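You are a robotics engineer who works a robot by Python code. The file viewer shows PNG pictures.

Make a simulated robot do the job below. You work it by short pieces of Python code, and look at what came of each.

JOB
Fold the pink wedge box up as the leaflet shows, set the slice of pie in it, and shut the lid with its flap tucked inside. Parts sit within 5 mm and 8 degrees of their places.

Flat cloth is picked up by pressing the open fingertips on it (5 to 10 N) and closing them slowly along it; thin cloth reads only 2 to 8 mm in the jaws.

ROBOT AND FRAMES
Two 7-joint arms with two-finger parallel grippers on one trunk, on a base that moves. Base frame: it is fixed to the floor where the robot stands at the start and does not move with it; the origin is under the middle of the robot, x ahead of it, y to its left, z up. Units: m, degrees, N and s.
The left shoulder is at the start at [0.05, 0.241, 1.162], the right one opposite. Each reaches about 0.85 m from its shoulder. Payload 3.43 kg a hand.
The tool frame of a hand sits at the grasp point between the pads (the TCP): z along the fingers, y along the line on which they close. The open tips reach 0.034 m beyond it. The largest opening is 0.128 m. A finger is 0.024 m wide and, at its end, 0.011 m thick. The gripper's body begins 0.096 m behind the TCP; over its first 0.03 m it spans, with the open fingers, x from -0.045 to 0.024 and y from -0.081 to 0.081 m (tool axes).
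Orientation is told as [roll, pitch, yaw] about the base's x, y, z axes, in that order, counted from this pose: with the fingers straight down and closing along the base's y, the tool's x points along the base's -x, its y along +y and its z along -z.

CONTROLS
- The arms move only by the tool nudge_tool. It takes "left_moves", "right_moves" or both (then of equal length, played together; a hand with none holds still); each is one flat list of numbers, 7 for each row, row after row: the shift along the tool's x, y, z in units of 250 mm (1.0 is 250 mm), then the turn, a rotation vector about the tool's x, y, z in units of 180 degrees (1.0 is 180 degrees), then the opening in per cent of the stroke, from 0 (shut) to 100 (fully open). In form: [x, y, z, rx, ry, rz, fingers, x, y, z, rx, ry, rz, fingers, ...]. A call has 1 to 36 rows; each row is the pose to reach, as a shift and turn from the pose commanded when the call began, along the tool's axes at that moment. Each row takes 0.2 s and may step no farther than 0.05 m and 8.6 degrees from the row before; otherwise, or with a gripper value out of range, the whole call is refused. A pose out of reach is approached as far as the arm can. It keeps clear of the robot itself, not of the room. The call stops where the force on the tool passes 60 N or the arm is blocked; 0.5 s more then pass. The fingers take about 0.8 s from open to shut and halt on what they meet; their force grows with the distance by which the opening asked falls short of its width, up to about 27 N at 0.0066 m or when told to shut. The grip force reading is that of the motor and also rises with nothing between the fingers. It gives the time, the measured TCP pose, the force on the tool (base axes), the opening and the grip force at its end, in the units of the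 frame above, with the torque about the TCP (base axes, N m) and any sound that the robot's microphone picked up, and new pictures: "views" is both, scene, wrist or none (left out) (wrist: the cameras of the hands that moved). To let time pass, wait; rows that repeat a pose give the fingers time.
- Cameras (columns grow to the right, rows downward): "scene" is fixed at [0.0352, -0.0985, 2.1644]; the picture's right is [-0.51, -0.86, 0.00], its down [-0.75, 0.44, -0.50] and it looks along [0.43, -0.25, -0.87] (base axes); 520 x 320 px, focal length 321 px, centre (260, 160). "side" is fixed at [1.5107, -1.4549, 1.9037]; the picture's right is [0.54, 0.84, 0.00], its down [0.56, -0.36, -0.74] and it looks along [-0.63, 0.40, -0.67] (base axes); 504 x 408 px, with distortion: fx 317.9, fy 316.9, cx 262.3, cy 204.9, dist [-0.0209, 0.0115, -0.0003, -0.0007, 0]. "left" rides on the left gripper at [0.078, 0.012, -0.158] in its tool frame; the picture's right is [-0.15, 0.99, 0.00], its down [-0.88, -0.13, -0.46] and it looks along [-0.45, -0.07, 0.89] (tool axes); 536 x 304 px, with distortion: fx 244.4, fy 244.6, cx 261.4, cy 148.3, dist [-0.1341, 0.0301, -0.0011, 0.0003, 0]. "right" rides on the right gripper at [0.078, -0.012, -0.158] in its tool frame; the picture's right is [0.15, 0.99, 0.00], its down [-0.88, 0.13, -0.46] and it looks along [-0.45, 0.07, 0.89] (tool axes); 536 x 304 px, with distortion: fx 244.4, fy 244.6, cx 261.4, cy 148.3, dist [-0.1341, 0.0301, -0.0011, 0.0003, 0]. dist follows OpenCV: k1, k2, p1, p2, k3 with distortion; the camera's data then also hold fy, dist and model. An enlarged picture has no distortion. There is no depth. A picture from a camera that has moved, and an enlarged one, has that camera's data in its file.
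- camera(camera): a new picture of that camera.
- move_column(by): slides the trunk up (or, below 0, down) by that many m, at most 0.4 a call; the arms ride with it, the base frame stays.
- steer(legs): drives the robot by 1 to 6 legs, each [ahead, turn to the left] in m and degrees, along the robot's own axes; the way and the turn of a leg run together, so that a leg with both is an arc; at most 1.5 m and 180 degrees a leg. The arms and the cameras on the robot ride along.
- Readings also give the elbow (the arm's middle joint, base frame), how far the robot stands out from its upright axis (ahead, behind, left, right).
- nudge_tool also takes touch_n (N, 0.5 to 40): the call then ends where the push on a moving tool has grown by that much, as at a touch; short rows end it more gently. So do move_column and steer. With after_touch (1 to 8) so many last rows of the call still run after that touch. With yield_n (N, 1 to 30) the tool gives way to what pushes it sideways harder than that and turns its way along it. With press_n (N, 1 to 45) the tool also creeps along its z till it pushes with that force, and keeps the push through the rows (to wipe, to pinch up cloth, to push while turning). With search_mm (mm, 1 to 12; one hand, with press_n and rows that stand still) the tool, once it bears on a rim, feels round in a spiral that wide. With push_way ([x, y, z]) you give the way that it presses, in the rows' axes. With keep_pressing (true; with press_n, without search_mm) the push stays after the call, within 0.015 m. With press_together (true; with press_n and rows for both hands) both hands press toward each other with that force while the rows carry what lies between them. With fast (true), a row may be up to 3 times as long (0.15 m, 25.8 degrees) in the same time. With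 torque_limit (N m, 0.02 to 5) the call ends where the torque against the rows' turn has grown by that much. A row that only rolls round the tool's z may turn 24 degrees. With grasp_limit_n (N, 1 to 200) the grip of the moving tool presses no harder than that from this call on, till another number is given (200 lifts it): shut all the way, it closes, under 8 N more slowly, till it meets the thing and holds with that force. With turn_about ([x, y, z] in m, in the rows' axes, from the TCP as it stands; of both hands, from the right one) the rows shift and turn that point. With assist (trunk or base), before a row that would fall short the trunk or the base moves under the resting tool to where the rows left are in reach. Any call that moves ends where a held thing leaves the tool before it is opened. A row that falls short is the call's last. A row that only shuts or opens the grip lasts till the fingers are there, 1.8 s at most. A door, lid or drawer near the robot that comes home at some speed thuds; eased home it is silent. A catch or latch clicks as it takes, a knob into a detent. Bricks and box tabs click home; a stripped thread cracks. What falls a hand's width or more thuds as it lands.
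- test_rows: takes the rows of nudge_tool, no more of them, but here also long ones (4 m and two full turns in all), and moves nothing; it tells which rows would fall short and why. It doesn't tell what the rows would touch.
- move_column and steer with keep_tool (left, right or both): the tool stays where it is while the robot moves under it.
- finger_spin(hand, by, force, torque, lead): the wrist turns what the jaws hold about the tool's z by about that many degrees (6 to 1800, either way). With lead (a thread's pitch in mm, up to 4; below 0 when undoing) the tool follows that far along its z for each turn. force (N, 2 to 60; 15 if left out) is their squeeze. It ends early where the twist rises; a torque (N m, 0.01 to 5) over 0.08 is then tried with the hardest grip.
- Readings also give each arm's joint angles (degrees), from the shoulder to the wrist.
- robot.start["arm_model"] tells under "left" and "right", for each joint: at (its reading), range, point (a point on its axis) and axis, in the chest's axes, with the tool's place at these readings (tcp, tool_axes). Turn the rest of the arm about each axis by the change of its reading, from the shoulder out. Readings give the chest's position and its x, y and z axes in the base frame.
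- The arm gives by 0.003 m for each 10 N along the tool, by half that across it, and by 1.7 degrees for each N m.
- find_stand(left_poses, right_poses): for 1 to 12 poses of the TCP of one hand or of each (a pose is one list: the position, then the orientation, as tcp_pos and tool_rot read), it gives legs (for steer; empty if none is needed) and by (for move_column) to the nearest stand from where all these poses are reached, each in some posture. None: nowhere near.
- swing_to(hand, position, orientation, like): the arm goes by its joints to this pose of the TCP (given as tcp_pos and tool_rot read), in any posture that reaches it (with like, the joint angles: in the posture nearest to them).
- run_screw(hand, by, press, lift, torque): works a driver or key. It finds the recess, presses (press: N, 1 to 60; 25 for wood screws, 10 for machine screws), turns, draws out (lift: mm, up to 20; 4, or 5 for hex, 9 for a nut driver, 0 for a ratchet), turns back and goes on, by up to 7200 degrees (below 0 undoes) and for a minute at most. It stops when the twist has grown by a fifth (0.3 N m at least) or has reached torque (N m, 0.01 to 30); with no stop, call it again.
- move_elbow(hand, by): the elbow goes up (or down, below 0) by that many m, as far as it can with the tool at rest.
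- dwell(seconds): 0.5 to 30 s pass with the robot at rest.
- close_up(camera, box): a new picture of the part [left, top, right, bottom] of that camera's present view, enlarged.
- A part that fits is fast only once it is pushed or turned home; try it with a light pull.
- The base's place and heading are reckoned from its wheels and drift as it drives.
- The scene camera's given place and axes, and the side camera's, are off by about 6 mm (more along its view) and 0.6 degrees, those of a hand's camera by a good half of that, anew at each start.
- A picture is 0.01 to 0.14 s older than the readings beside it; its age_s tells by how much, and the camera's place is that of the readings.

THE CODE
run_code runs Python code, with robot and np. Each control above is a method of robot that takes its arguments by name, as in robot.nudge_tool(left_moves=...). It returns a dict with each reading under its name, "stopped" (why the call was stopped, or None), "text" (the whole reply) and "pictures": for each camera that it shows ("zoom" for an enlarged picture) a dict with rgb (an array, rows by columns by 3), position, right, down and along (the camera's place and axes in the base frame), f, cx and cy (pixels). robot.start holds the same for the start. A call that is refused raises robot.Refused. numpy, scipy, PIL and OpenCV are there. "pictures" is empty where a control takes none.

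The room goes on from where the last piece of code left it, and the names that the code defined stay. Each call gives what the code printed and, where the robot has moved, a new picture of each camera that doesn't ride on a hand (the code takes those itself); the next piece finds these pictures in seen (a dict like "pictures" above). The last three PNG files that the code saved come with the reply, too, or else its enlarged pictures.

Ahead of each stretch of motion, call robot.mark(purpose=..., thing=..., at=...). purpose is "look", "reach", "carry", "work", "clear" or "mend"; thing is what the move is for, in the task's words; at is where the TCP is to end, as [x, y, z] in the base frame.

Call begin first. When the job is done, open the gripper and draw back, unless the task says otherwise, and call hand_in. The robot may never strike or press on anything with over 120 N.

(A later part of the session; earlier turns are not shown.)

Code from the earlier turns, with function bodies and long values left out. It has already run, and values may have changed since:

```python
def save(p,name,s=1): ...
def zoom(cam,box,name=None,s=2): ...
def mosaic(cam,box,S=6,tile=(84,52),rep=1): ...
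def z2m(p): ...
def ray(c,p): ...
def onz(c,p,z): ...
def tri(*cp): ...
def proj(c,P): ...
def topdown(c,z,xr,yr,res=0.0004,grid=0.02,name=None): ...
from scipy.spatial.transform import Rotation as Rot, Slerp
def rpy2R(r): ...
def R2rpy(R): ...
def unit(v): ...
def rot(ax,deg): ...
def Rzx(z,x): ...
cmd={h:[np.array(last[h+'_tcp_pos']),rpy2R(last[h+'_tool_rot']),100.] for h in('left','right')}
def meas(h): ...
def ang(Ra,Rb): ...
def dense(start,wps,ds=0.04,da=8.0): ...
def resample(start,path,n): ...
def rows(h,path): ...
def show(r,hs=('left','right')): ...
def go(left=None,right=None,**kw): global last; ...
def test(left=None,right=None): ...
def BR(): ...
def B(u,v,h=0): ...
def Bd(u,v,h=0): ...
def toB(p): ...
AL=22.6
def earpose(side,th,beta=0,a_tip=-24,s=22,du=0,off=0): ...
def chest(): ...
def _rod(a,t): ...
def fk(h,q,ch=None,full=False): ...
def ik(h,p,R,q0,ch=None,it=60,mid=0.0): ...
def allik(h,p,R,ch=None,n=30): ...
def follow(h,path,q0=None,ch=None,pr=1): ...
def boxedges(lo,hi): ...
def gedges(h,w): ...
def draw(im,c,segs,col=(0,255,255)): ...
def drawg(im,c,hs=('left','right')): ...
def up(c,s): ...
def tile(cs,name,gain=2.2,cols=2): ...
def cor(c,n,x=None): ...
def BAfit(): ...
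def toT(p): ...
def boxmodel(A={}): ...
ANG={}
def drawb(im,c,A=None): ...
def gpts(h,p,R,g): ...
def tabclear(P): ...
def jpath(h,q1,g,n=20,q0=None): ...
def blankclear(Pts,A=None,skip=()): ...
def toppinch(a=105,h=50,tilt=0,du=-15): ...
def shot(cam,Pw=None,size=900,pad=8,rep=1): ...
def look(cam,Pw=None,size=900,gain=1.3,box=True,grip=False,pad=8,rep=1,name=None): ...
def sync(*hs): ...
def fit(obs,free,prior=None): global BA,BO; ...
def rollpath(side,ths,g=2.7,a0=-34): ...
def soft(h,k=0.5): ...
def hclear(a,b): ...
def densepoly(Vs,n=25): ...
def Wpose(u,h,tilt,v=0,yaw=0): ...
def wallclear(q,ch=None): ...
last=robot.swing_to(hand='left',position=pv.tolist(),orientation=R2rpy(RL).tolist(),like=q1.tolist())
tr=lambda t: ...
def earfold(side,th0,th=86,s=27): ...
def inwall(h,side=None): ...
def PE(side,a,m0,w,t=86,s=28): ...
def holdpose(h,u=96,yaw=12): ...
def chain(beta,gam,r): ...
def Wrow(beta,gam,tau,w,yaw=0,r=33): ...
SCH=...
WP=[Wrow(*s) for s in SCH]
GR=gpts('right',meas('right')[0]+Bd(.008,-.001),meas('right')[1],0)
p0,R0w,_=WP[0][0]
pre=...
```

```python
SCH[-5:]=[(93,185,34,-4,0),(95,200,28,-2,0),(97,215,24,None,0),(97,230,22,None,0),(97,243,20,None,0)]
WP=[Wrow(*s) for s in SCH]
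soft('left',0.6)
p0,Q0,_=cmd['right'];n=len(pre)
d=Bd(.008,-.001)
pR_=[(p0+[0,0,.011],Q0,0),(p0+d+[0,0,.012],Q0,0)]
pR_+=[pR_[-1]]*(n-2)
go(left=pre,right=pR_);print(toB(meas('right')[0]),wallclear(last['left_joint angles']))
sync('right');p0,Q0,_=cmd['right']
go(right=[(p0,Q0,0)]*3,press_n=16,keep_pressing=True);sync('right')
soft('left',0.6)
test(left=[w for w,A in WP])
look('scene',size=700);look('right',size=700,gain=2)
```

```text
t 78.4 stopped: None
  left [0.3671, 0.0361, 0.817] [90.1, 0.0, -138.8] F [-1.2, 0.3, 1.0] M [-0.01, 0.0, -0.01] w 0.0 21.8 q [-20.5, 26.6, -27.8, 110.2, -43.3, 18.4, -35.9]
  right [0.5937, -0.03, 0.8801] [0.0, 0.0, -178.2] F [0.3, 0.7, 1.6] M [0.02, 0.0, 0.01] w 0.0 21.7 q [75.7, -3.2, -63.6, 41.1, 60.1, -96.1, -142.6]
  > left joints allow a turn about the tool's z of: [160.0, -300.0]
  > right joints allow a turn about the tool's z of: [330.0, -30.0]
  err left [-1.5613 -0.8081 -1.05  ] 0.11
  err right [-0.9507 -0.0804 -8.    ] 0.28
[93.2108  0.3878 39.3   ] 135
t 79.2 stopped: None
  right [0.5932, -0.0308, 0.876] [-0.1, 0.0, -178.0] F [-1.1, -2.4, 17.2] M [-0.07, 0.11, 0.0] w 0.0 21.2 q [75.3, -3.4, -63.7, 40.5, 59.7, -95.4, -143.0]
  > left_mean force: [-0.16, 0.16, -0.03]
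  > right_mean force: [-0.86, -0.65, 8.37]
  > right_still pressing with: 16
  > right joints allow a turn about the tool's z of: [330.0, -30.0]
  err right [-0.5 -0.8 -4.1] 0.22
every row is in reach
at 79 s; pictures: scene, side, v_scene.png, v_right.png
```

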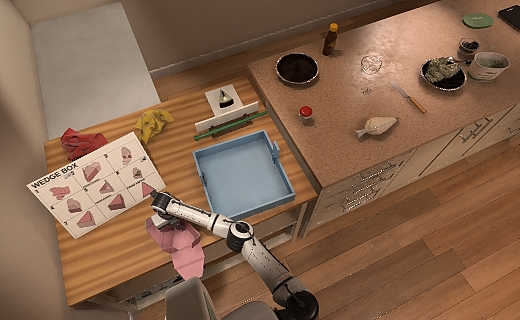

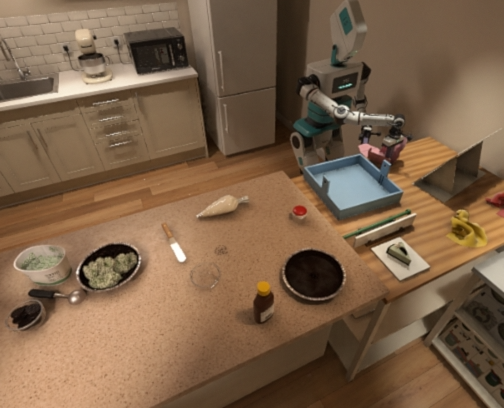

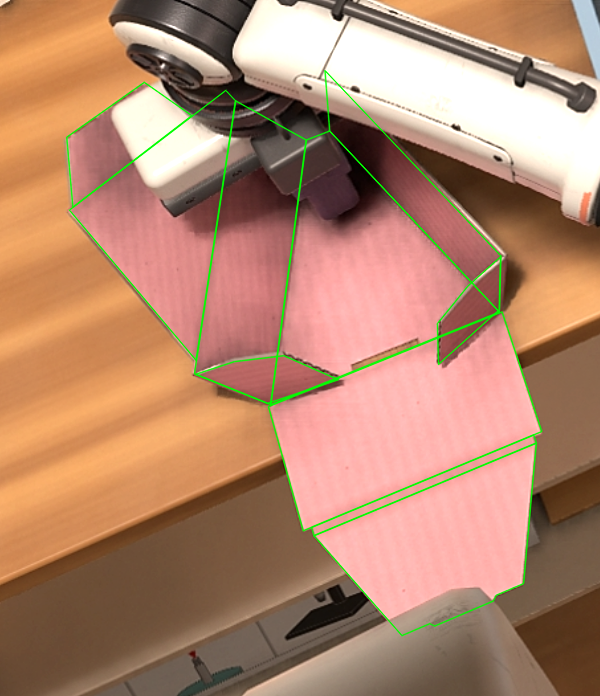

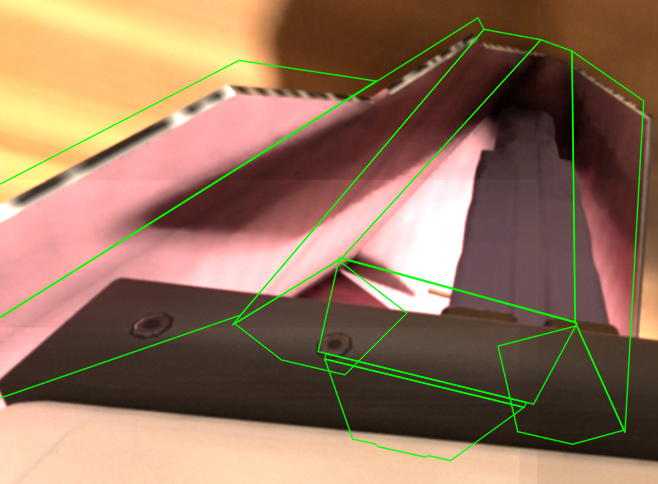

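```python
robot.mark(purpose='work',thing="wedge box's back wall",at=WP[8][0][0].tolist())
go(left=dense(cmd['left'],[w for w,A in WP[:9]],ds=0.02));show(last,['right']);print(wallclear(last['left_joint angles']))
ANG.update(WP[8][1])
look('scene',size=700);look('left',size=700);look('side',size=700,gain=1.6)
```

```text
t 83.3 stopped: None
  left [0.4651, -0.0045, 0.9475] [57.0, -0.2, -107.8] F [-0.2, 0.4, 0.7] M [0.01, -0.06, 0.0] w 0.0348 0.2 q [32.5, 14.3, -57.4, 127.4, -3.8, -90.4, -43.9]
  > right_still pressing with: 16
  > left joints allow a turn about the tool's z of: [240.0, -70.0]
  err left [2.4121 0.966  0.9162] 0.21
t 83.3 stopped: None
  right [0.5934, -0.0305, 0.876] [-0.1, 0.0, -177.9] F [-1.5, -1.4, 15.5] M [-0.05, 0.1, 0.03] w 0.0 20.8 q [75.3, -3.5, -63.7, 40.4, 59.7, -95.4, -143.1]
  > right_still pressing with: 16
  > left joints allow a turn about the tool's z of: [240.0, -70.0]
173
at 83 s; pictures: scene, side, v_scene.png, v_left.png, v_side.png
```

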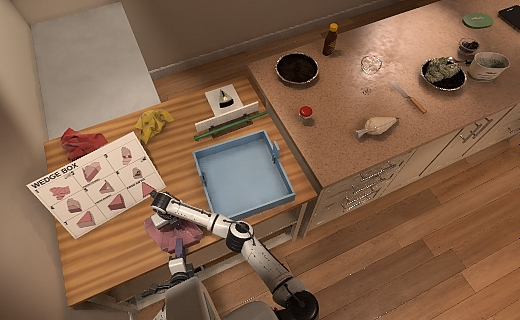

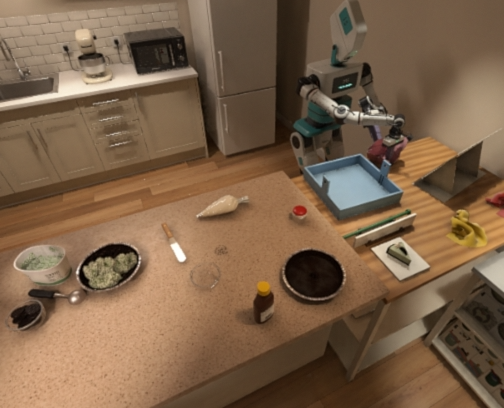

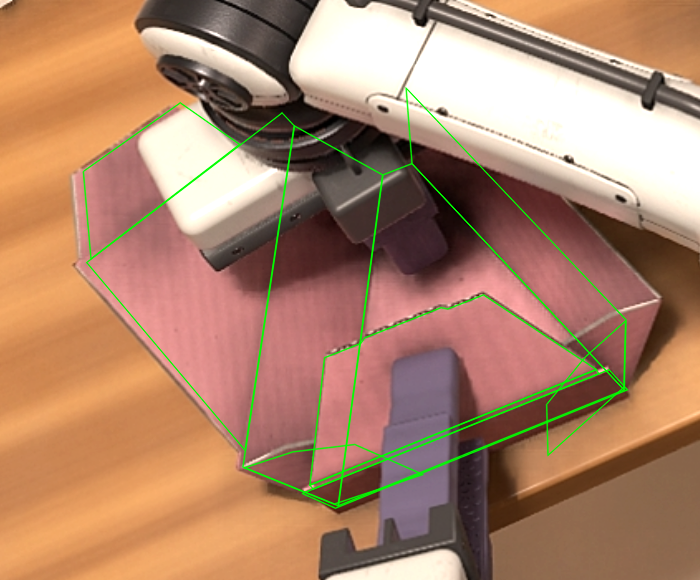

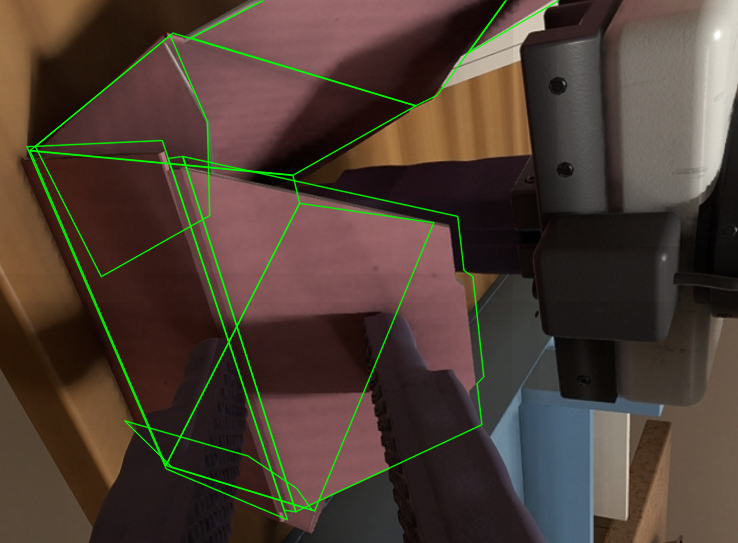

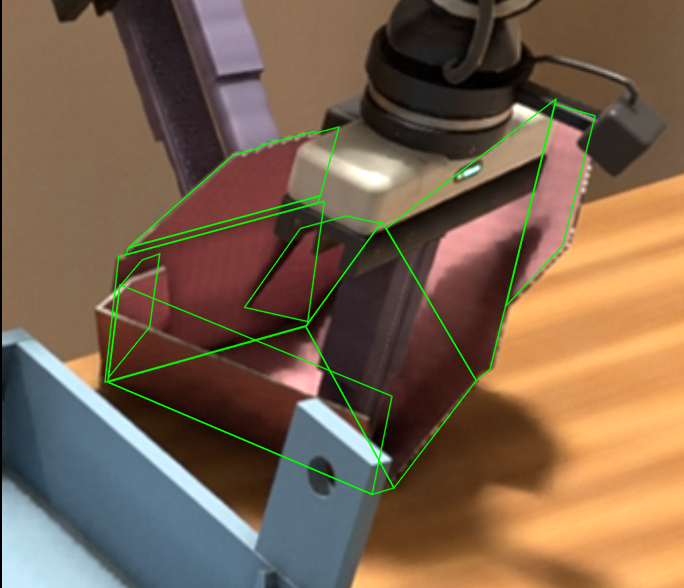

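```python
ANG['eR']=108
fit([('scene','wR',3,(662,298)),('scene','eR',2,(567,343)),('side','wR',3,(96,308)),('side','eR',2,(165,267)),('scene','wL',3,(241,468)),('left','eL',2,(207,121))],['wR','eR','wL','eL'])
SCH2=[(88,126,54,46,-4),(93,140,50,54,0),(96,155,45,59,0),(96,170,39,60,0)]
WP=[Wrow(*s) for s in SCH2]
soft('left',0.6)
robot.mark(purpose='work',thing="wedge box's back wall (roll its inner panel over the ears)",at=B(3,0,66).tolist())
go(left=dense(cmd['left'],[w for w,A in WP],ds=0.012));show(last,['right'])
ANG.update(WP[-1][1])
look('scene',size=700);look('left',size=700);look('side',size=700,gain=1.6)
```

```text
BO [ 0.5015 -0.016   0.8408] BA -8.86 T [[ 3.9 -6.2 -1.2]] {'wR': 60.0, 'eR': 102.9, 'wL': 54.6, 'lid': -2.1, 'eL': 95.2, 'back': 80.0, 'sp': 16.5, 'inn': 16.5} res [ -0.1  -1.8  -1.9   0.7   0.8   1.5  -0.7   0.5 -12.    1.6  -0.4   7.3]
t 84.9 stopped: None
  left [0.5008, -0.0166, 0.9238] [38.8, 0.0, -99.0] F [-0.1, 0.2, 2.1] M [-0.03, -0.05, 0.03] w 0.0591 0.5 q [39.7, 1.0, -50.0, 108.8, 5.3, -104.5, -45.4]
  > right_still pressing with: 16
  > left joints allow a turn about the tool's z of: [200.0, -70.0]
  err left [ 2.1158 -1.0112 -0.366 ] 0.25
t 84.9 stopped: None
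  right [0.5934, -0.0305, 0.876] [-0.1, 0.0, -177.9] F [-1.4, -2.0, 16.3] M [-0.06, 0.07, 0.03] w 0.0 20.9 q [75.3, -3.5, -63.7, 40.4, 59.7, -95.4, -143.0]
  > right_still pressing with: 16
  > left joints allow a turn about the tool's z of: [200.0, -70.0]
at 85 s; pictures: scene, side, v_scene.png, v_left.png, v_side.png
```

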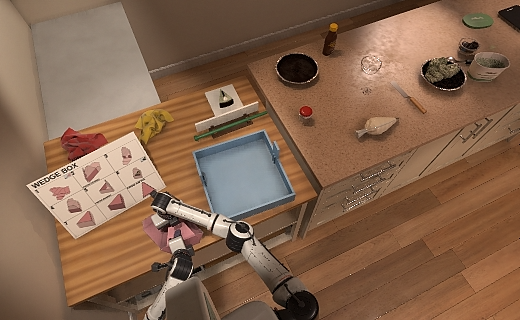

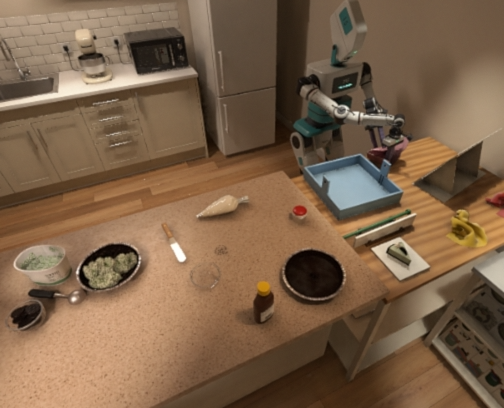

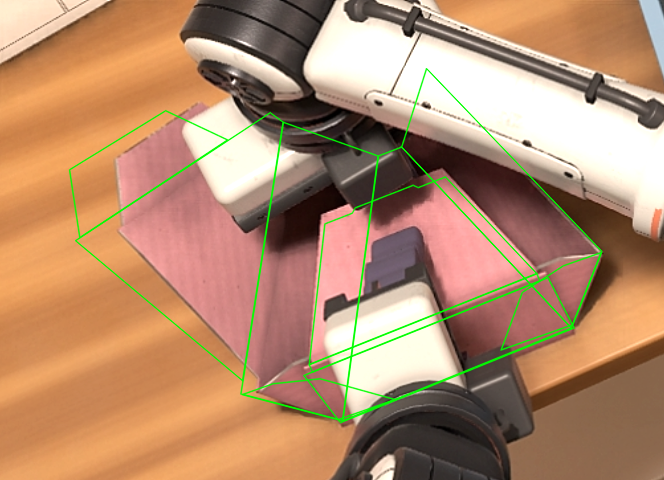

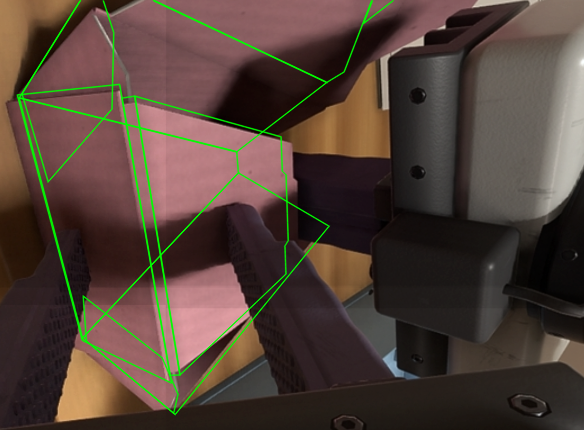

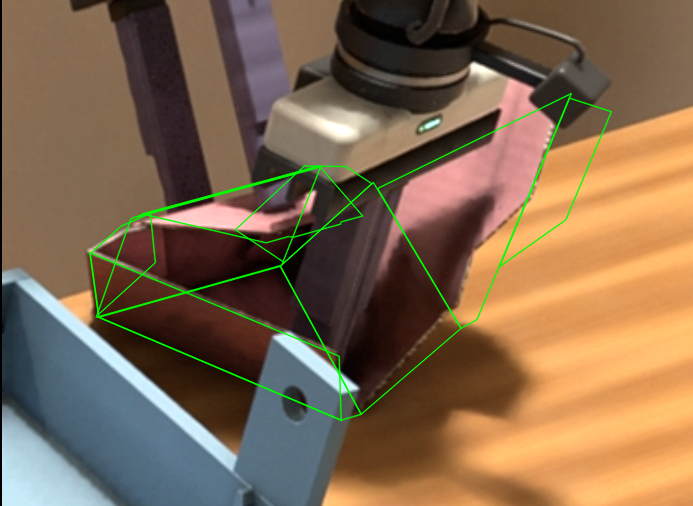

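```python
ANG.update(wL=68,eL=112,eR=112)
fit([('scene','wR',3,(600,253)),('scene','wL',3,(259,391)),('scene','lid',3,(118,231)),('scene','back',1,(548,272)),('scene','inn',1,(442,169)),('scene','inn',6,(320,214)),('left','inn',6,(291,143)),('left','back',2,(122,89)),('left','wL',3,(97,8))],['wR','wL','back','inn','sp'])
c1=look('scene',[B(0,-95,70),B(85,-30,80),B(0,-40,0),B(85,20,70)],box=False,size=800,rep=2,name='a.png')
c2=look('left',[B(0,90,70),B(90,-30,80),B(0,60,0),B(0,-80,70)],box=False,size=900,gain=1.8,rep=2,name='b.png')
c3=look('side',[B(0,-95,70),B(95,0,80),B(0,-60,0),B(85,20,70)],box=False,size=800,rep=2,gain=2,name='c.png')
```

```text
BO [ 0.5015 -0.016   0.8408] BA -8.86 T [[ 3.9 -6.2 -1.2]] {'wR': 61.2, 'eR': 112.0, 'wL': 65.0, 'lid': -2.1, 'eL': 112.0, 'back': 98.0, 'sp': 64.9, 'inn': 0.6} res [-0.3 -0.5 -0.6 -0.3  0.6 -0.8 -0.9  0.6 -0.   0.5  0.5  1.5  0.8 -3.   0.7 -2.1  1.7 -1.3]
at 85 s; pictures: a.png, b.png, c.png
```

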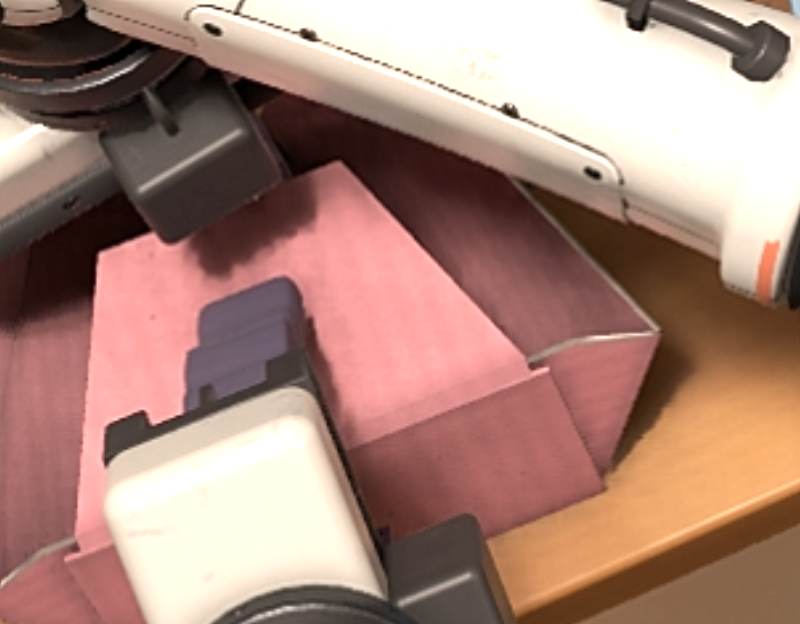

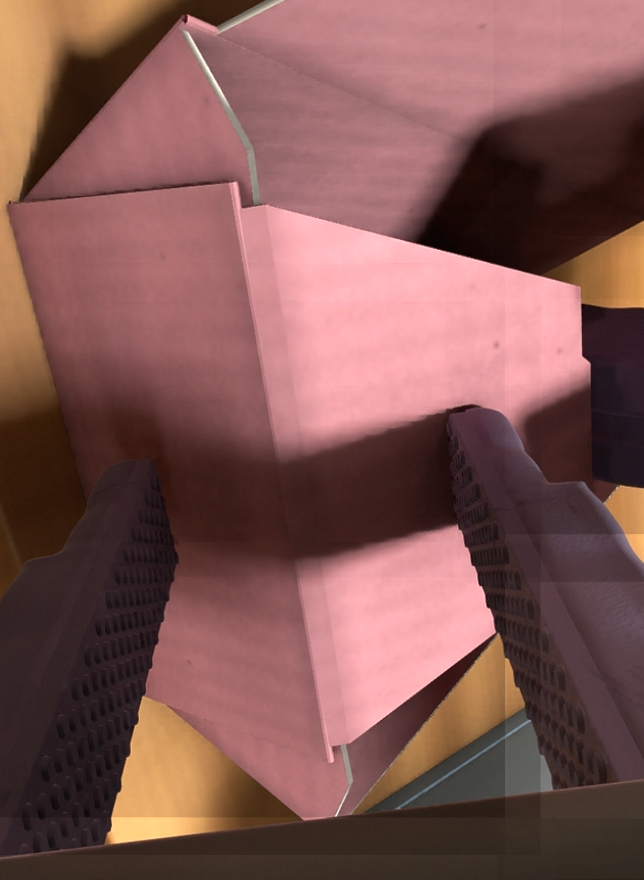

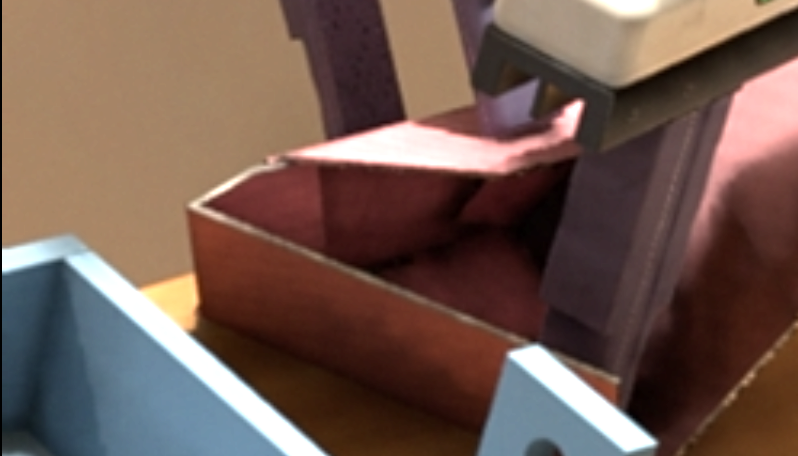

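```python
soft('left',0.7)
SCH3=[(94.5,185,34,-4,0),(95.5,200,28,-2.5,0),(97.5,215,24,-1.5,0),(98,230,22,-1,0),(98,243,20,-1,0)]
WP=[Wrow(*s) for s in SCH3]
pth=dense(cmd['left'],[w for w,A in WP],ds=0.012);test(left=pth)
go(left=pth,touch_n=10);show(last,['right'])
ANG.update(WP[-1][1])
look('scene',size=700);look('left',[B(0,90,70),B(90,-30,80),B(0,60,0),B(0,-80,70)],box=False,size=800,gain=1.8);look('side',size=700,gain=1.6)
```

```text
every row is in reach
t 86.4 stopped: None
  left [0.504, -0.0188, 0.9102] [20.6, 0.1, -98.9] F [1.1, 0.8, 8.1] M [0.05, -0.12, 0.0] w 0.0272 3.3 q [45.9, -5.6, -42.5, 93.1, 16.8, -113.0, -49.9]
  > right_still pressing with: 16
  > left joints allow a turn about the tool's z of: [70.0, -60.0]
  err left [-1.1124 -2.2097  4.8481] 0.61
t 86.4 stopped: None
  right [0.5935, -0.0304, 0.876] [-0.1, 0.0, -177.9] F [-2.1, -0.7, 17.5] M [-0.06, 0.1, 0.07] w 0.0 20.6 q [75.4, -3.6, -63.7, 40.1, 59.7, -95.2, -143.2]
  > right_still pressing with: 16
  > left joints allow a turn about the tool's z of: [70.0, -60.0]
at 87 s; pictures: scene, side, v_scene.png, v_left.png, v_side.png
```

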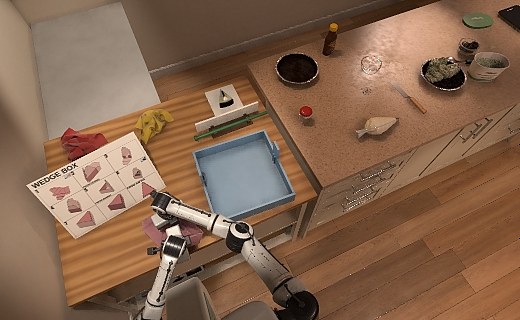

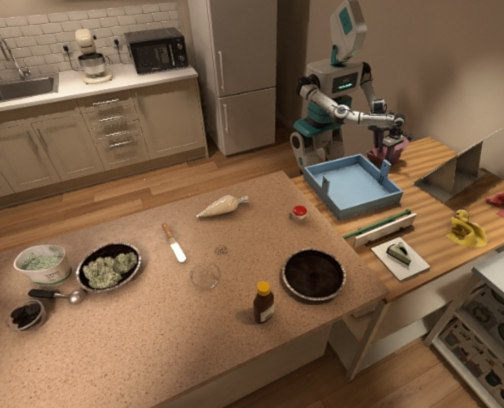

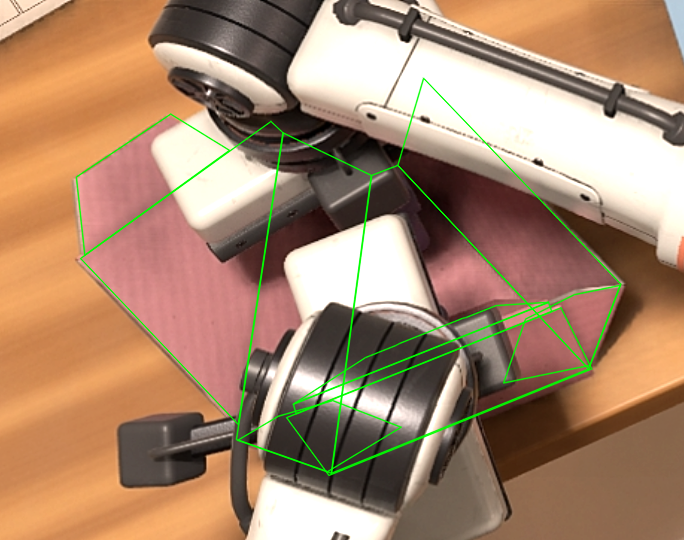

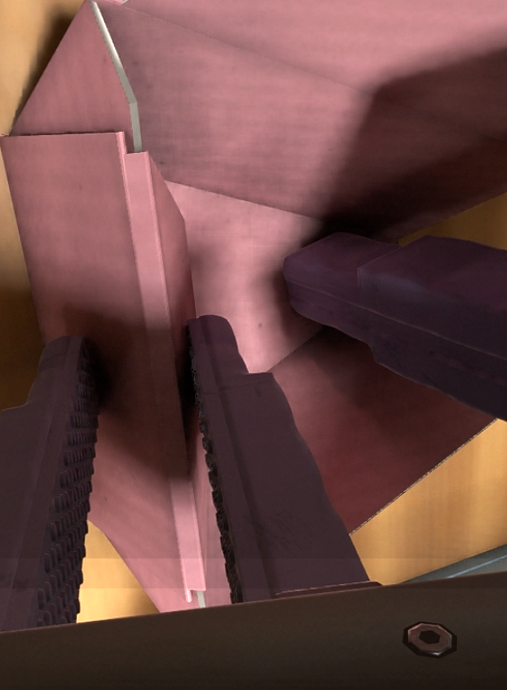

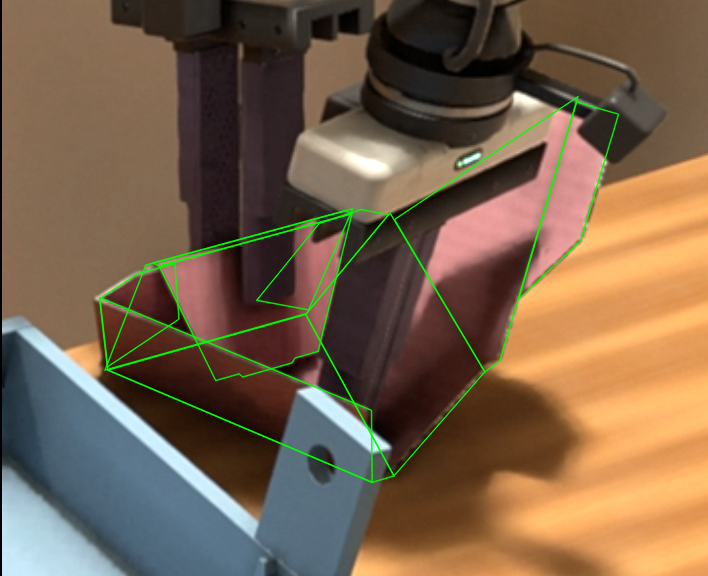

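```python
p0,Q0,_=cmd['right'];cmd['right'][0]=p0-[0,0,.008]
pr=dense(cmd['right'],[(p0+[0,0,.03],Q0,0),(p0+Bd(-.002,-.012,.075),Q0,0),(B(85,-70,140),Q0,0),(B(70,-125,140),Q0,0)])
robot.mark(purpose='clear',thing='wedge box',at=pr[-1][0].tolist())
go(right=pr);show(last,['left'])
soft('left',0.25)
SCH4=[(98,250,14,-.5,0,30),(98,257,8,0,0,30),(97,263,3,0,0,30)]
WP=[Wrow(s[0],s[1],s[2],s[3] or None,*s[4:]) for s in SCH4]
pf=Wpose(4.5,37,0)
pth=dense(cmd['left'],[w for w,A in WP]+[pf+(7,)]);print([round(w[2]*1.28) for w in pth],[toB(w[0]).round() for w in pth]);test(left=pth)
look('scene',size=700);look('side',size=700,gain=1.6)
```

```text
t 88.5 stopped: None
  right [0.5494, -0.1504, 0.9787] [0.0, 0.0, -178.1] F [0.2, 0.0, 0.6] M [0.01, 0.0, 0.0] w 0.0 21.6 q [85.5, 24.5, -71.9, 73.9, 81.4, -104.4, -134.2]
  > right joints allow a turn about the tool's z of: [310.0, -30.0]
  err right [-2.0631 -0.0801 -2.1   ] 0.14
t 88.5 stopped: None
  left [0.5035, -0.0165, 0.9055] [20.1, 0.2, -98.9] F [-0.4, 0.3, 2.2] M [-0.05, 0.01, 0.0] w 0.0289 4.2 q [46.0, -5.6, -42.4, 93.1, 17.1, -113.4, -50.0]
  > right joints allow a turn about the tool's z of: [310.0, -30.0]
[22, 17, 13, 9] [array([ 5.,  0., 69.]), array([ 7., -0., 69.]), array([ 8.,  0., 70.]), array([ 5.,  0., 71.])]
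every row is in reach
at 89 s; pictures: scene, side, v_scene.png, v_side.png
```

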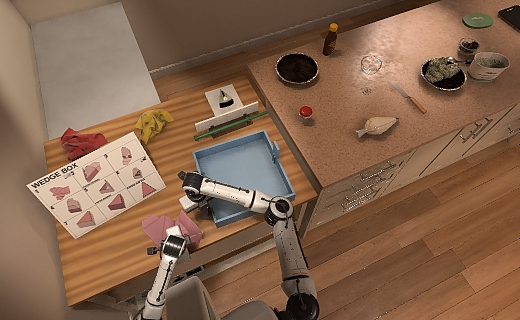

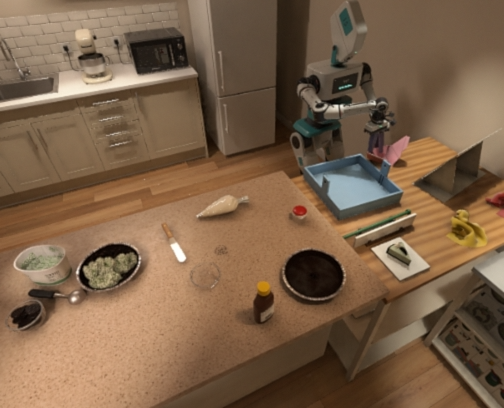

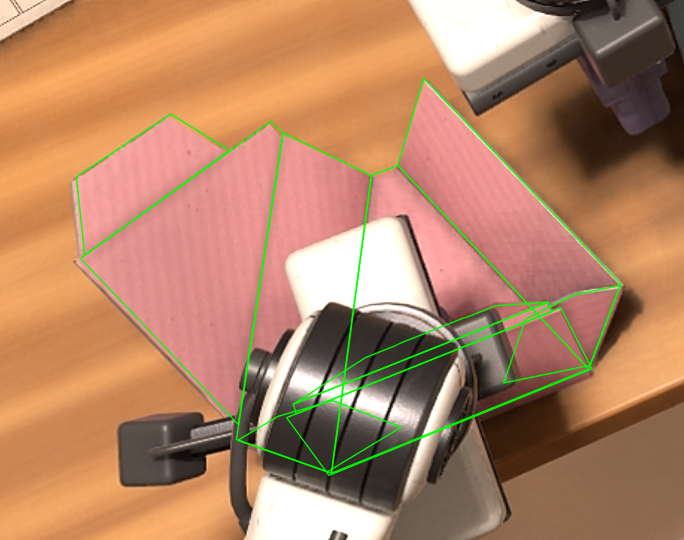

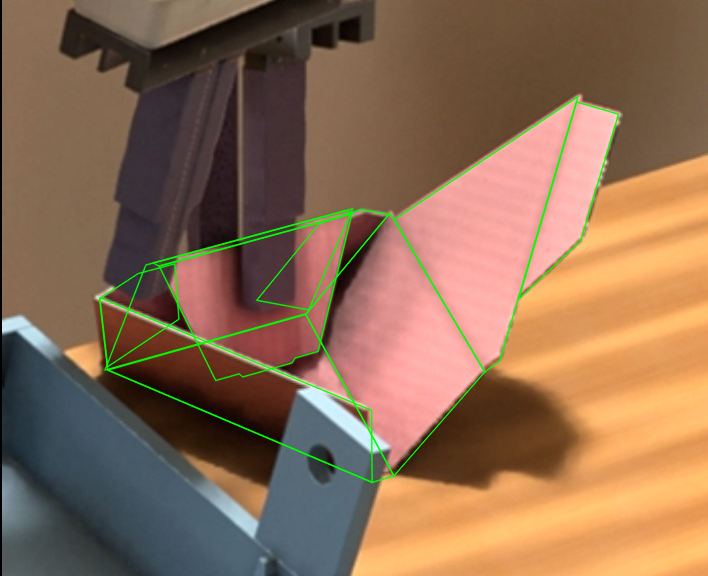

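```python
cmd['left'][0]=Wrow(*SCH3[-1])[0][0].copy()
SCH4=[(98,250,14,-1,0,33),(98,257,8,-1,0,33),(97.5,263,3,-1,0,33)]
WP=[Wrow(*s) for s in SCH4]
pf=Wpose(6.5,33,-2)
go(left=dense(cmd['left'],[w for w,A in WP]+[pf+(7,),pf+(0,),pf+(0,)]),grasp_limit_n=15)
ANG.update(back=96,sp=90,inn=90)
look('scene',size=700);look('left',[B(0,90,70),B(90,-30,80),B(0,60,0),B(0,-80,70)],box=False,size=800,gain=1.8);look('side',size=700,gain=1.6)
```

```text
t 90.2 stopped: None
  left [0.5097, -0.0168, 0.9106] [-1.9, 0.0, -98.7] F [1.7, -0.2, 4.0] M [0.07, -0.1, -0.07] w 0.022 13.9 q [63.5, -6.6, -47.2, 65.6, 44.3, -115.2, -47.1]
  > left_mean force: [1.44, -0.04, 3.9]
  > right_mean force: [-0.53, -0.1, 0.33]
  > left joints allow a turn about the tool's z of: [130.0, -220.0]
  err left [0.5644 0.4171 2.8207] 0.18
at 90 s; pictures: scene, side, v_scene.png, v_left.png, v_side.png
```

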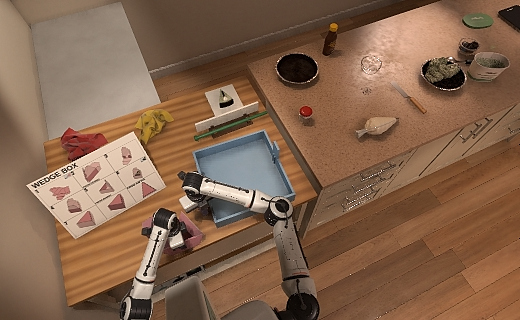

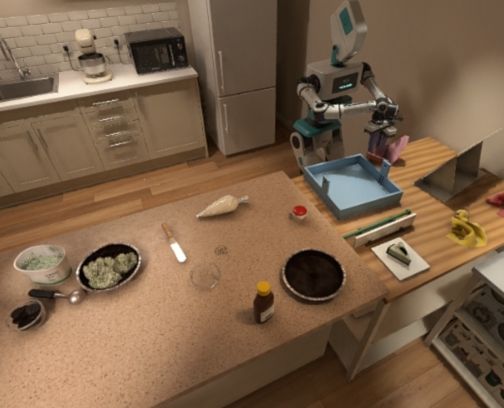

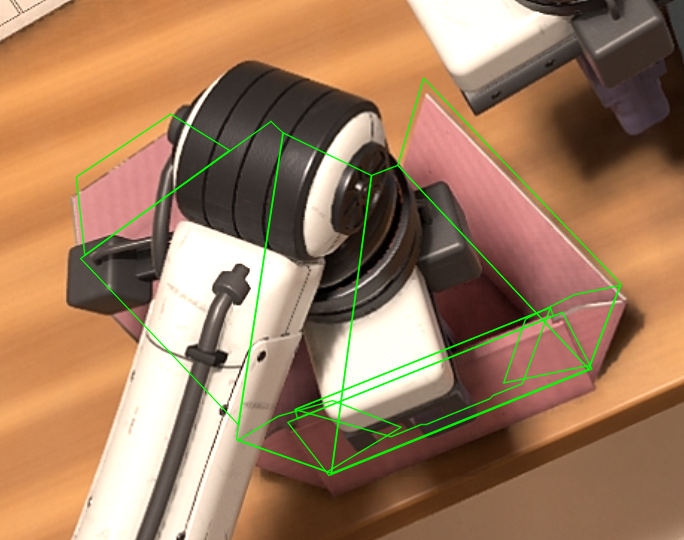

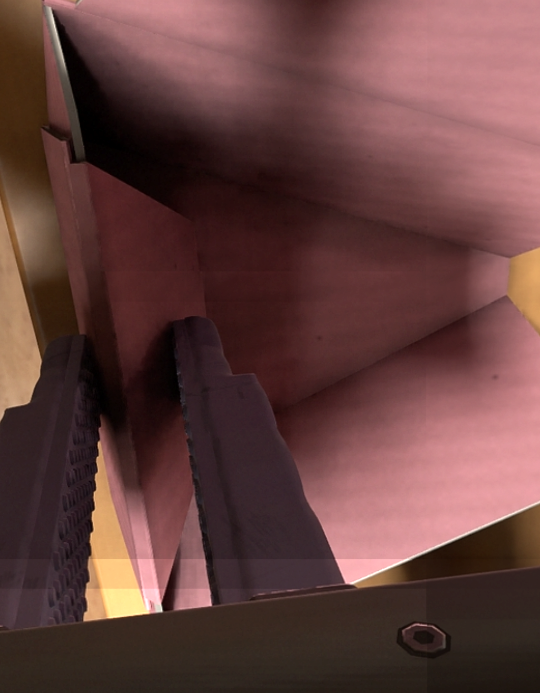

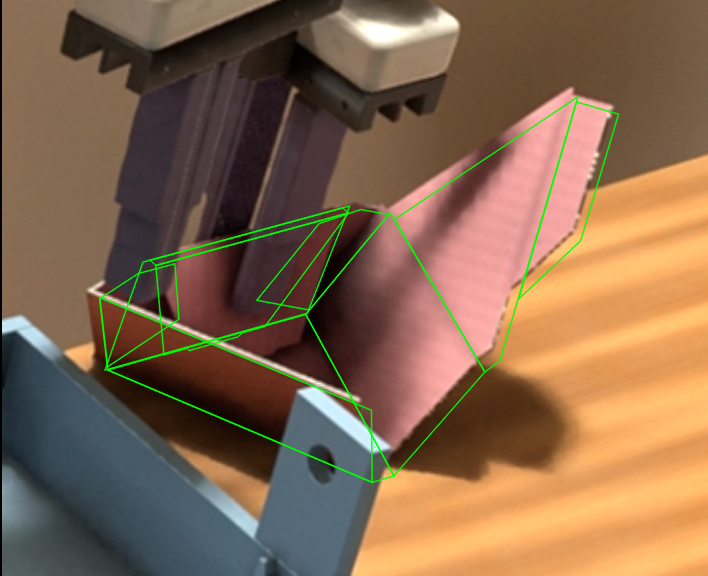

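```python
ANG.update(back=98,sp=72,inn=72)
fit([('scene','wR',3,(626,299)),('scene','wR',2,(427,95)),('scene','back',0,(594,392)),('scene','back',1,(564,319)),('scene','back',3,(332,494)),('left','inn',6,(194,220)),('left','back',2,(43,127)),('left','wL',3,(45,2)),('left','base',1,(507,296)),('left','base',2,(511,258)),('side','wR',3,(88,291)),('side','wR',2,(360,401))],['x','y','yaw','wR','wL','back','inn'])
c1=look('scene',[B(0,-95,70),B(45,-30,70),B(0,-40,0),B(0,-70,0)],box=False,size=700,rep=2,name='a.png')
c2=look('left',[B(0,90,65),B(40,20,70),B(0,60,0),B(0,20,70),B(50,20,0)],box=False,size=1000,gain=2.5,rep=2,name='b.png')
c3=look('right',[B(0,-95,70),B(60,0,0),B(0,-60,0),B(0,70,70)],box=False,size=800,rep=2,gain=2,name='c.png')
```

```text
BO [ 0.492  -0.0146  0.8408] BA -8.74 T [[-5.7 -5.9 -1.2]] {'wR': 60.9, 'eR': 112.0, 'wL': 66.1, 'lid': -2.1, 'eL': 112.0, 'back': 98.5, 'sp': 72.0, 'inn': 78.7} res [ 0.7  1.4  0.9  0.2  1.7 -2.2  1.2  3.   1.   0.5 -0.1 -1.1  2.9  0.8 -0.4 -0.1  1.7 -2.   1.6 -3.3 -0.8 -1.5 -1.4 -0.6]
at 90 s; pictures: a.png, b.png, c.png
```

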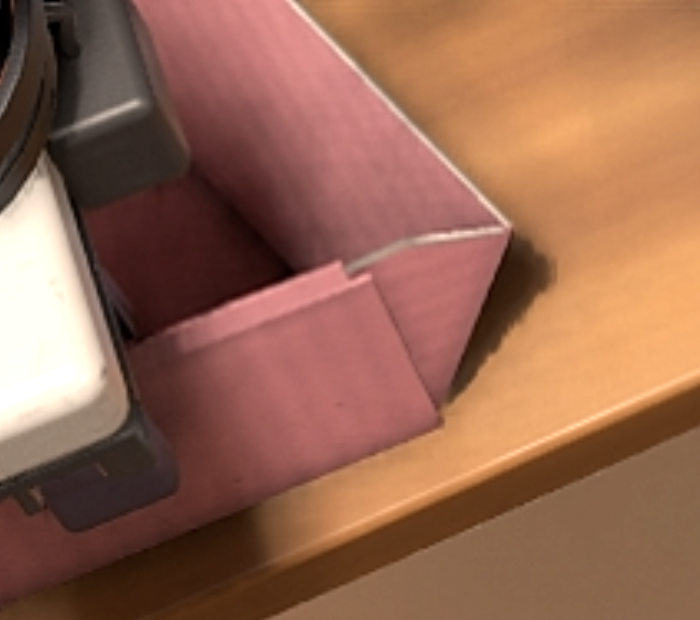

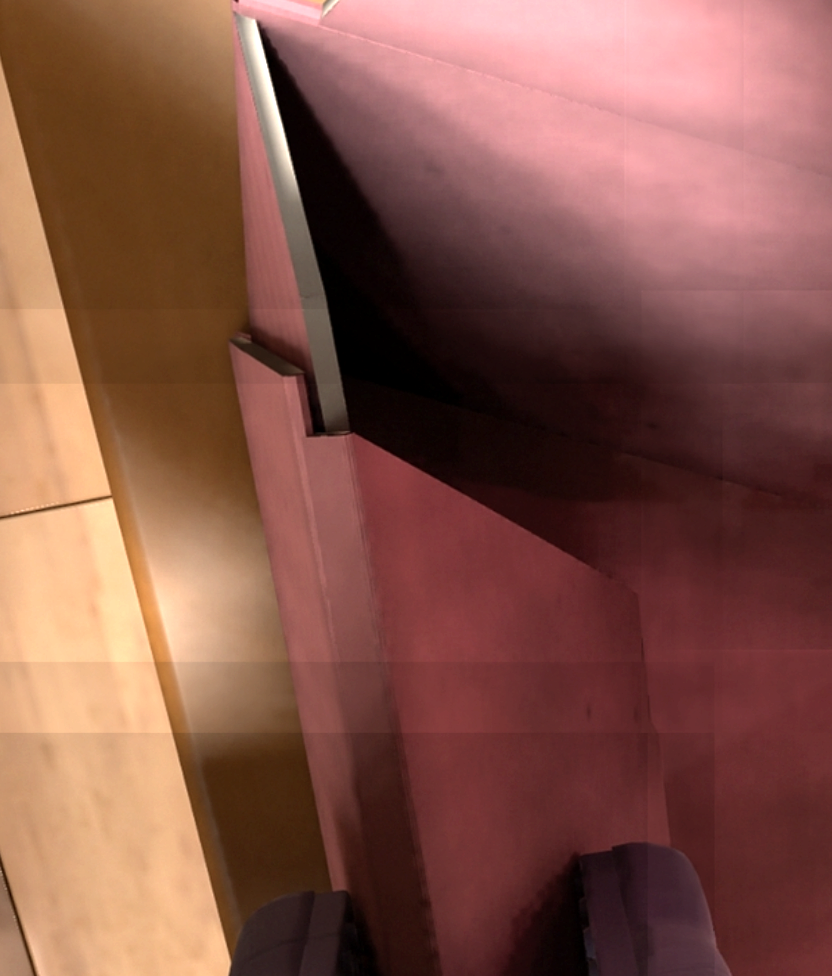

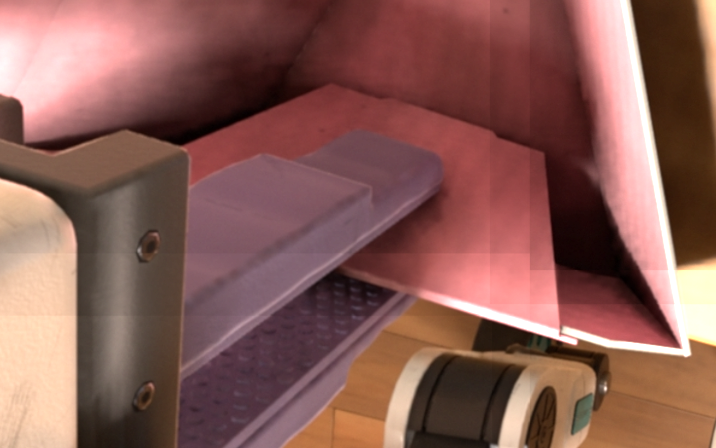

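```python
x,e=tri((c2,(638,594)),(c3,(330,85)));print('inner corner',toB(x),e)
def wallpush(angle,a=35,h=44,tilt=30,gap=0):
    axr=Bd(np.cos(np.radians(AL)),np.sin(np.radians(AL)));n=Bd(np.sin(np.radians(AL)),-np.cos(np.radians(AL)));t=np.radians(tilt)
    z=-(n*np.sin(t)+np.array([0,0,np.cos(t)]));side=n*np.cos(t)-np.array([0,0,np.sin(t)])
    c=B(0,-61,h)+axr*a/1000+n*(h/np.tan(np.radians(angle))+.8+gap)/1000
    return c+side*.0105-z*.034,Rzx(z,axr)
sync('right')
pr=dense(cmd['right'],[(wallpush(61,gap=14)[0]+[0,-.01,.03],wallpush(61)[1],0),wallpush(61,gap=7)+(0,)]);pr2=[wallpush(t)+(0,) for t in(62,66,70)]
GL=gpts('left',*meas('left'),23)
for w in pr+pr2: G=gpts('right',*w);print(toB(w[0]).round(),blankclear(G),hclear(G,GL),'lowest right of tray edge',toT(G[toT(G)[:,1]<-140])[:,2].min().round() if (toT(G)[:,1]<-140).any() else None, 'max u',toT(G)[:,0].max().round())
test(right=pr+pr2)
tS=look('scene',[[0.45,-0.14,0.84],[0.9,-0.2,0.95],[0.4,-0.62,0.84],[0.9,-0.62,1.0]],box=False,name='a.png',gain=1.2)
tD=look('side',[[0.45,-0.14,0.95],[0.7,-0.18,1.02],[1.05,-0.22,0.84],[0.4,-0.62,0.84],[1.05,-0.66,.84]],box=False,name='b.png',gain=1.5)
```

```text
inner corner [36.188  30.4942 12.8895] [0.0006, 0.0006]
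[  74. -124.  130.] (56.3, 'wR') 35 lowest right of tray edge 94.0 max u 176.0
[  70. -122.  122.] (47.8, 'wR') 43 lowest right of tray edge 107.0 max u 179.0
[  66. -121.  114.] (39.8, 'wR') 51 lowest right of tray edge 105.0 max u 182.0
[  63. -119.  106.] (32.1, 'wR') 59 lowest right of tray edge 102.0 max u 185.0
[  59. -118.   98.] (24.8, 'wR') 68 lowest right of tray edge 93.0 max u 189.0
[  55. -101.   68.] (6.3, 'wR') 52 lowest right of tray edge 89.0 max u 185.0
[ 52. -94.  68.] (0.6, 'wR') 44 lowest right of tray edge 102.0 max u 182.0
[ 50. -90.  68.] (0.3, 'wR') 40 lowest right of tray edge 115.0 max u 181.0
[ 49. -87.  68.] (0.2, 'wR') 37 lowest right of tray edge 115.0 max u 180.0
every row is in reach
at 90 s; pictures: scene, side, a.png, b.png
```

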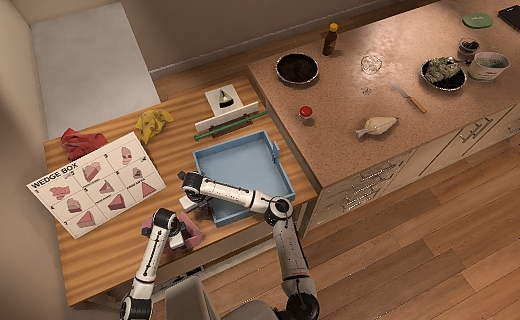

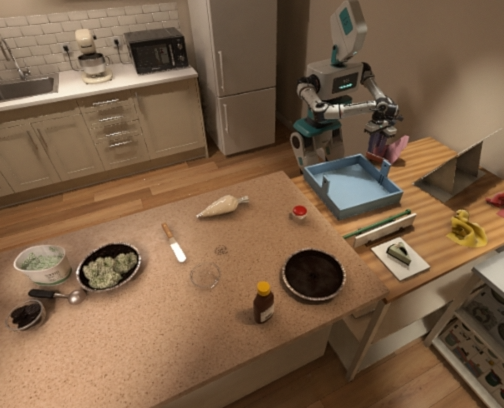

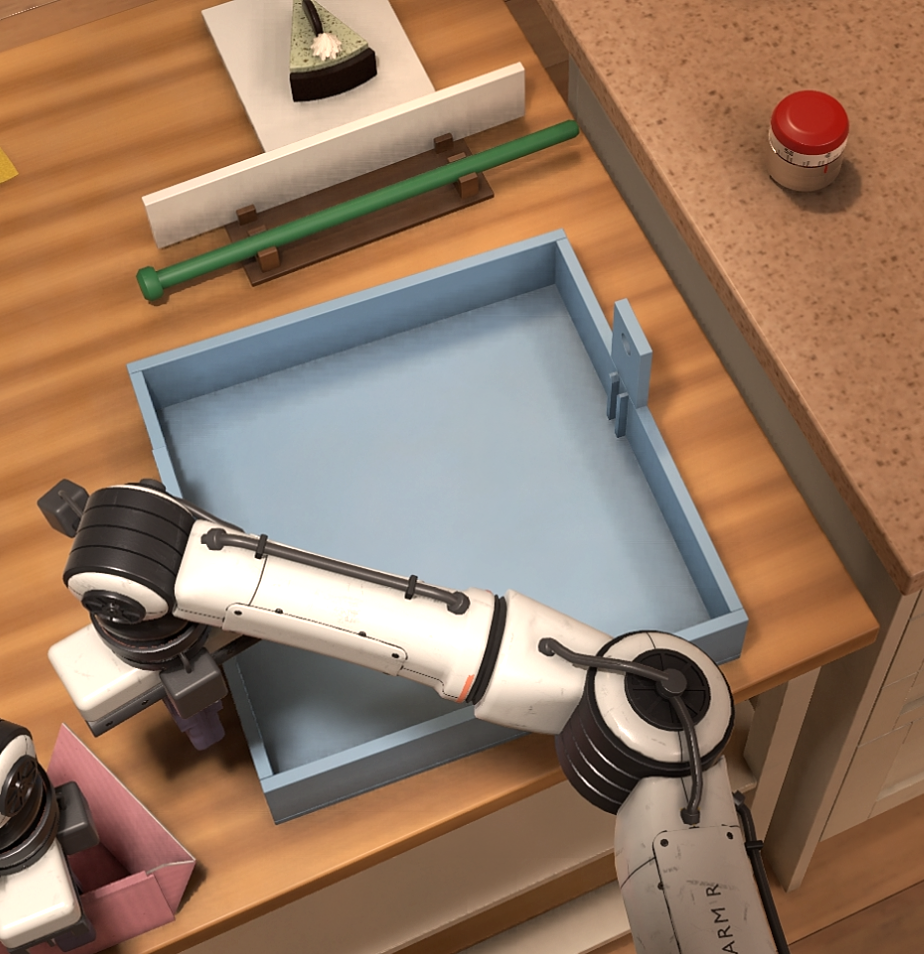

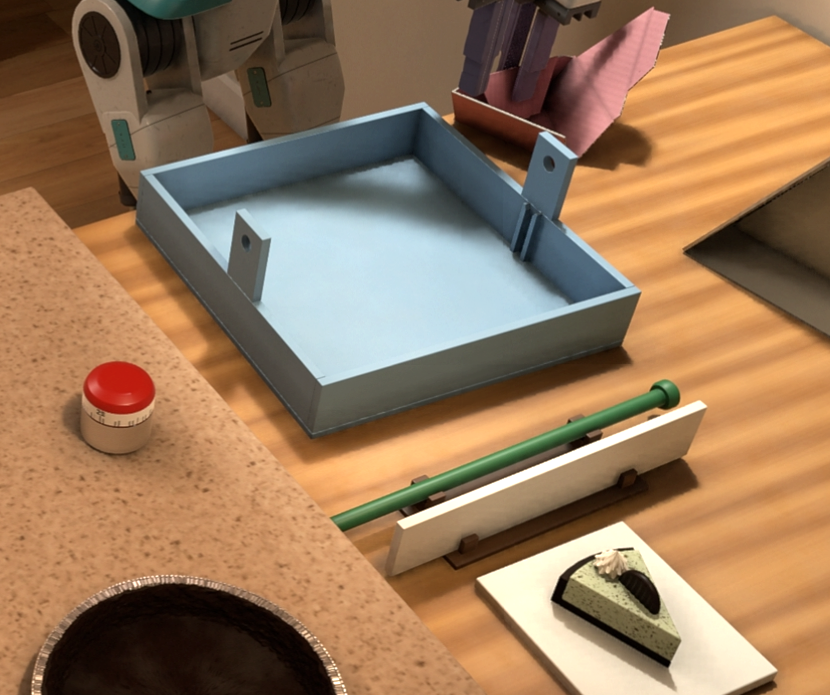

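```python
for k,a,b in [('tray far left',(127,364),(640,293)),('tray far right',(563,229),(319,388)),('tray near right',(746,618),(141,172)),('tray near left',(264,790),(424,103)),('post R',(626,298),(263,240)),('white L',(142,196),(707,406)),('white R',(521,63),(403,530)),('counter corner',(910,577),(34,188))]:
    x,e=tri((tS,a),(tD,b));print(k,x,toT(x).round(),e)
x=tri((tS,(127,364)),(tD,(640,293)))[0]
for p in[(540,134),(577,158)]:
    o,d=ray(tD,p);To=toT(o)[0];Td=toT(o+d)[0]-To;t=(toT(x)[0,1]-4-To[1])/Td[1];print('post L',To+Td*t)
```

```text
tray far left [ 0.8628 -0.2363  0.9087] [[ 389. -181.   67.]] [0.0003, 0.0003]
tray far right [ 0.7936 -0.5892  0.9069] [[ 363. -540.   65.]] [0.0012, 0.0012]
tray near right [ 0.4372 -0.5177  0.9091] [[   0. -512.   67.]] [0.0009, 0.0009]
tray near left [ 0.5057 -0.1668  0.9093] [[  26. -155.   67.]] [0.0004, 0.0004]
post R [ 0.6696 -0.5632  0.9866] [[ 236. -529.  145.]] [0.0, 0.0]
white L [ 1.0014 -0.3161  0.9087] [[ 536. -244.   67.]] [0.0002, 0.0002]
white R [ 0.96   -0.6504  0.9058] [[ 535. -581.   64.]] [0.0003, 0.0003]
counter corner [ 0.4011 -0.6341  0.9123] [[ -22. -632.   70.]] [0.0002, 0.0002]
post L [ 220.8619 -185.469   151.5634]
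post L [ 272.845  -185.469   154.6155]
at 90 s; pictures: none, as the robot has not moved
```

```python
robot.mark(purpose='mend',thing="wedge box's right side wall",at=pr2[-1][0].tolist())
pl,Rl,_=cmd['left'];pl=pl+Bd(.002,0,.0015)
n=len(pr)
go(right=pr+pr2,left=[(pl,Rl,22)]*(n+3),grasp_limit_n=200)
ANG.update(wR=70,inn=68)
look('scene',size=700);look('left',[B(0,90,70),B(90,-30,80),B(0,60,0),B(0,-80,70)],box=False,size=800,gain=1.8);look('right',size=700,gain=1.8)
```

```text
t 92.3 stopped: None
  left [0.5081, -0.0168, 0.9093] [-2.3, 0.5, -98.8] F [-2.8, 4.0, 1.4] M [0.11, 0.07, -0.06] w 0.0293 3.3 q [64.4, -6.2, -48.7, 64.8, 45.9, -114.8, -46.8]
  right [0.5306, -0.1103, 0.9111] [-29.6, 0.0, -166.4] F [1.7, -5.1, 0.4] M [-0.06, -0.06, -0.05] w 0.0 21.1 q [68.1, 30.6, -60.8, 74.2, 93.8, -88.6, -154.9]
  > left joints allow a turn about the tool's z of: [130.0, -220.0]
  > right joints allow a turn about the tool's z of: [330.0, -10.0]
  err left [-3.0124  0.7209  0.0207] 0.59
  err right [ 3.6123 -2.1471  2.1051] 0.48
at 92 s; pictures: scene, side, v_scene.png, v_left.png, v_right.png
```

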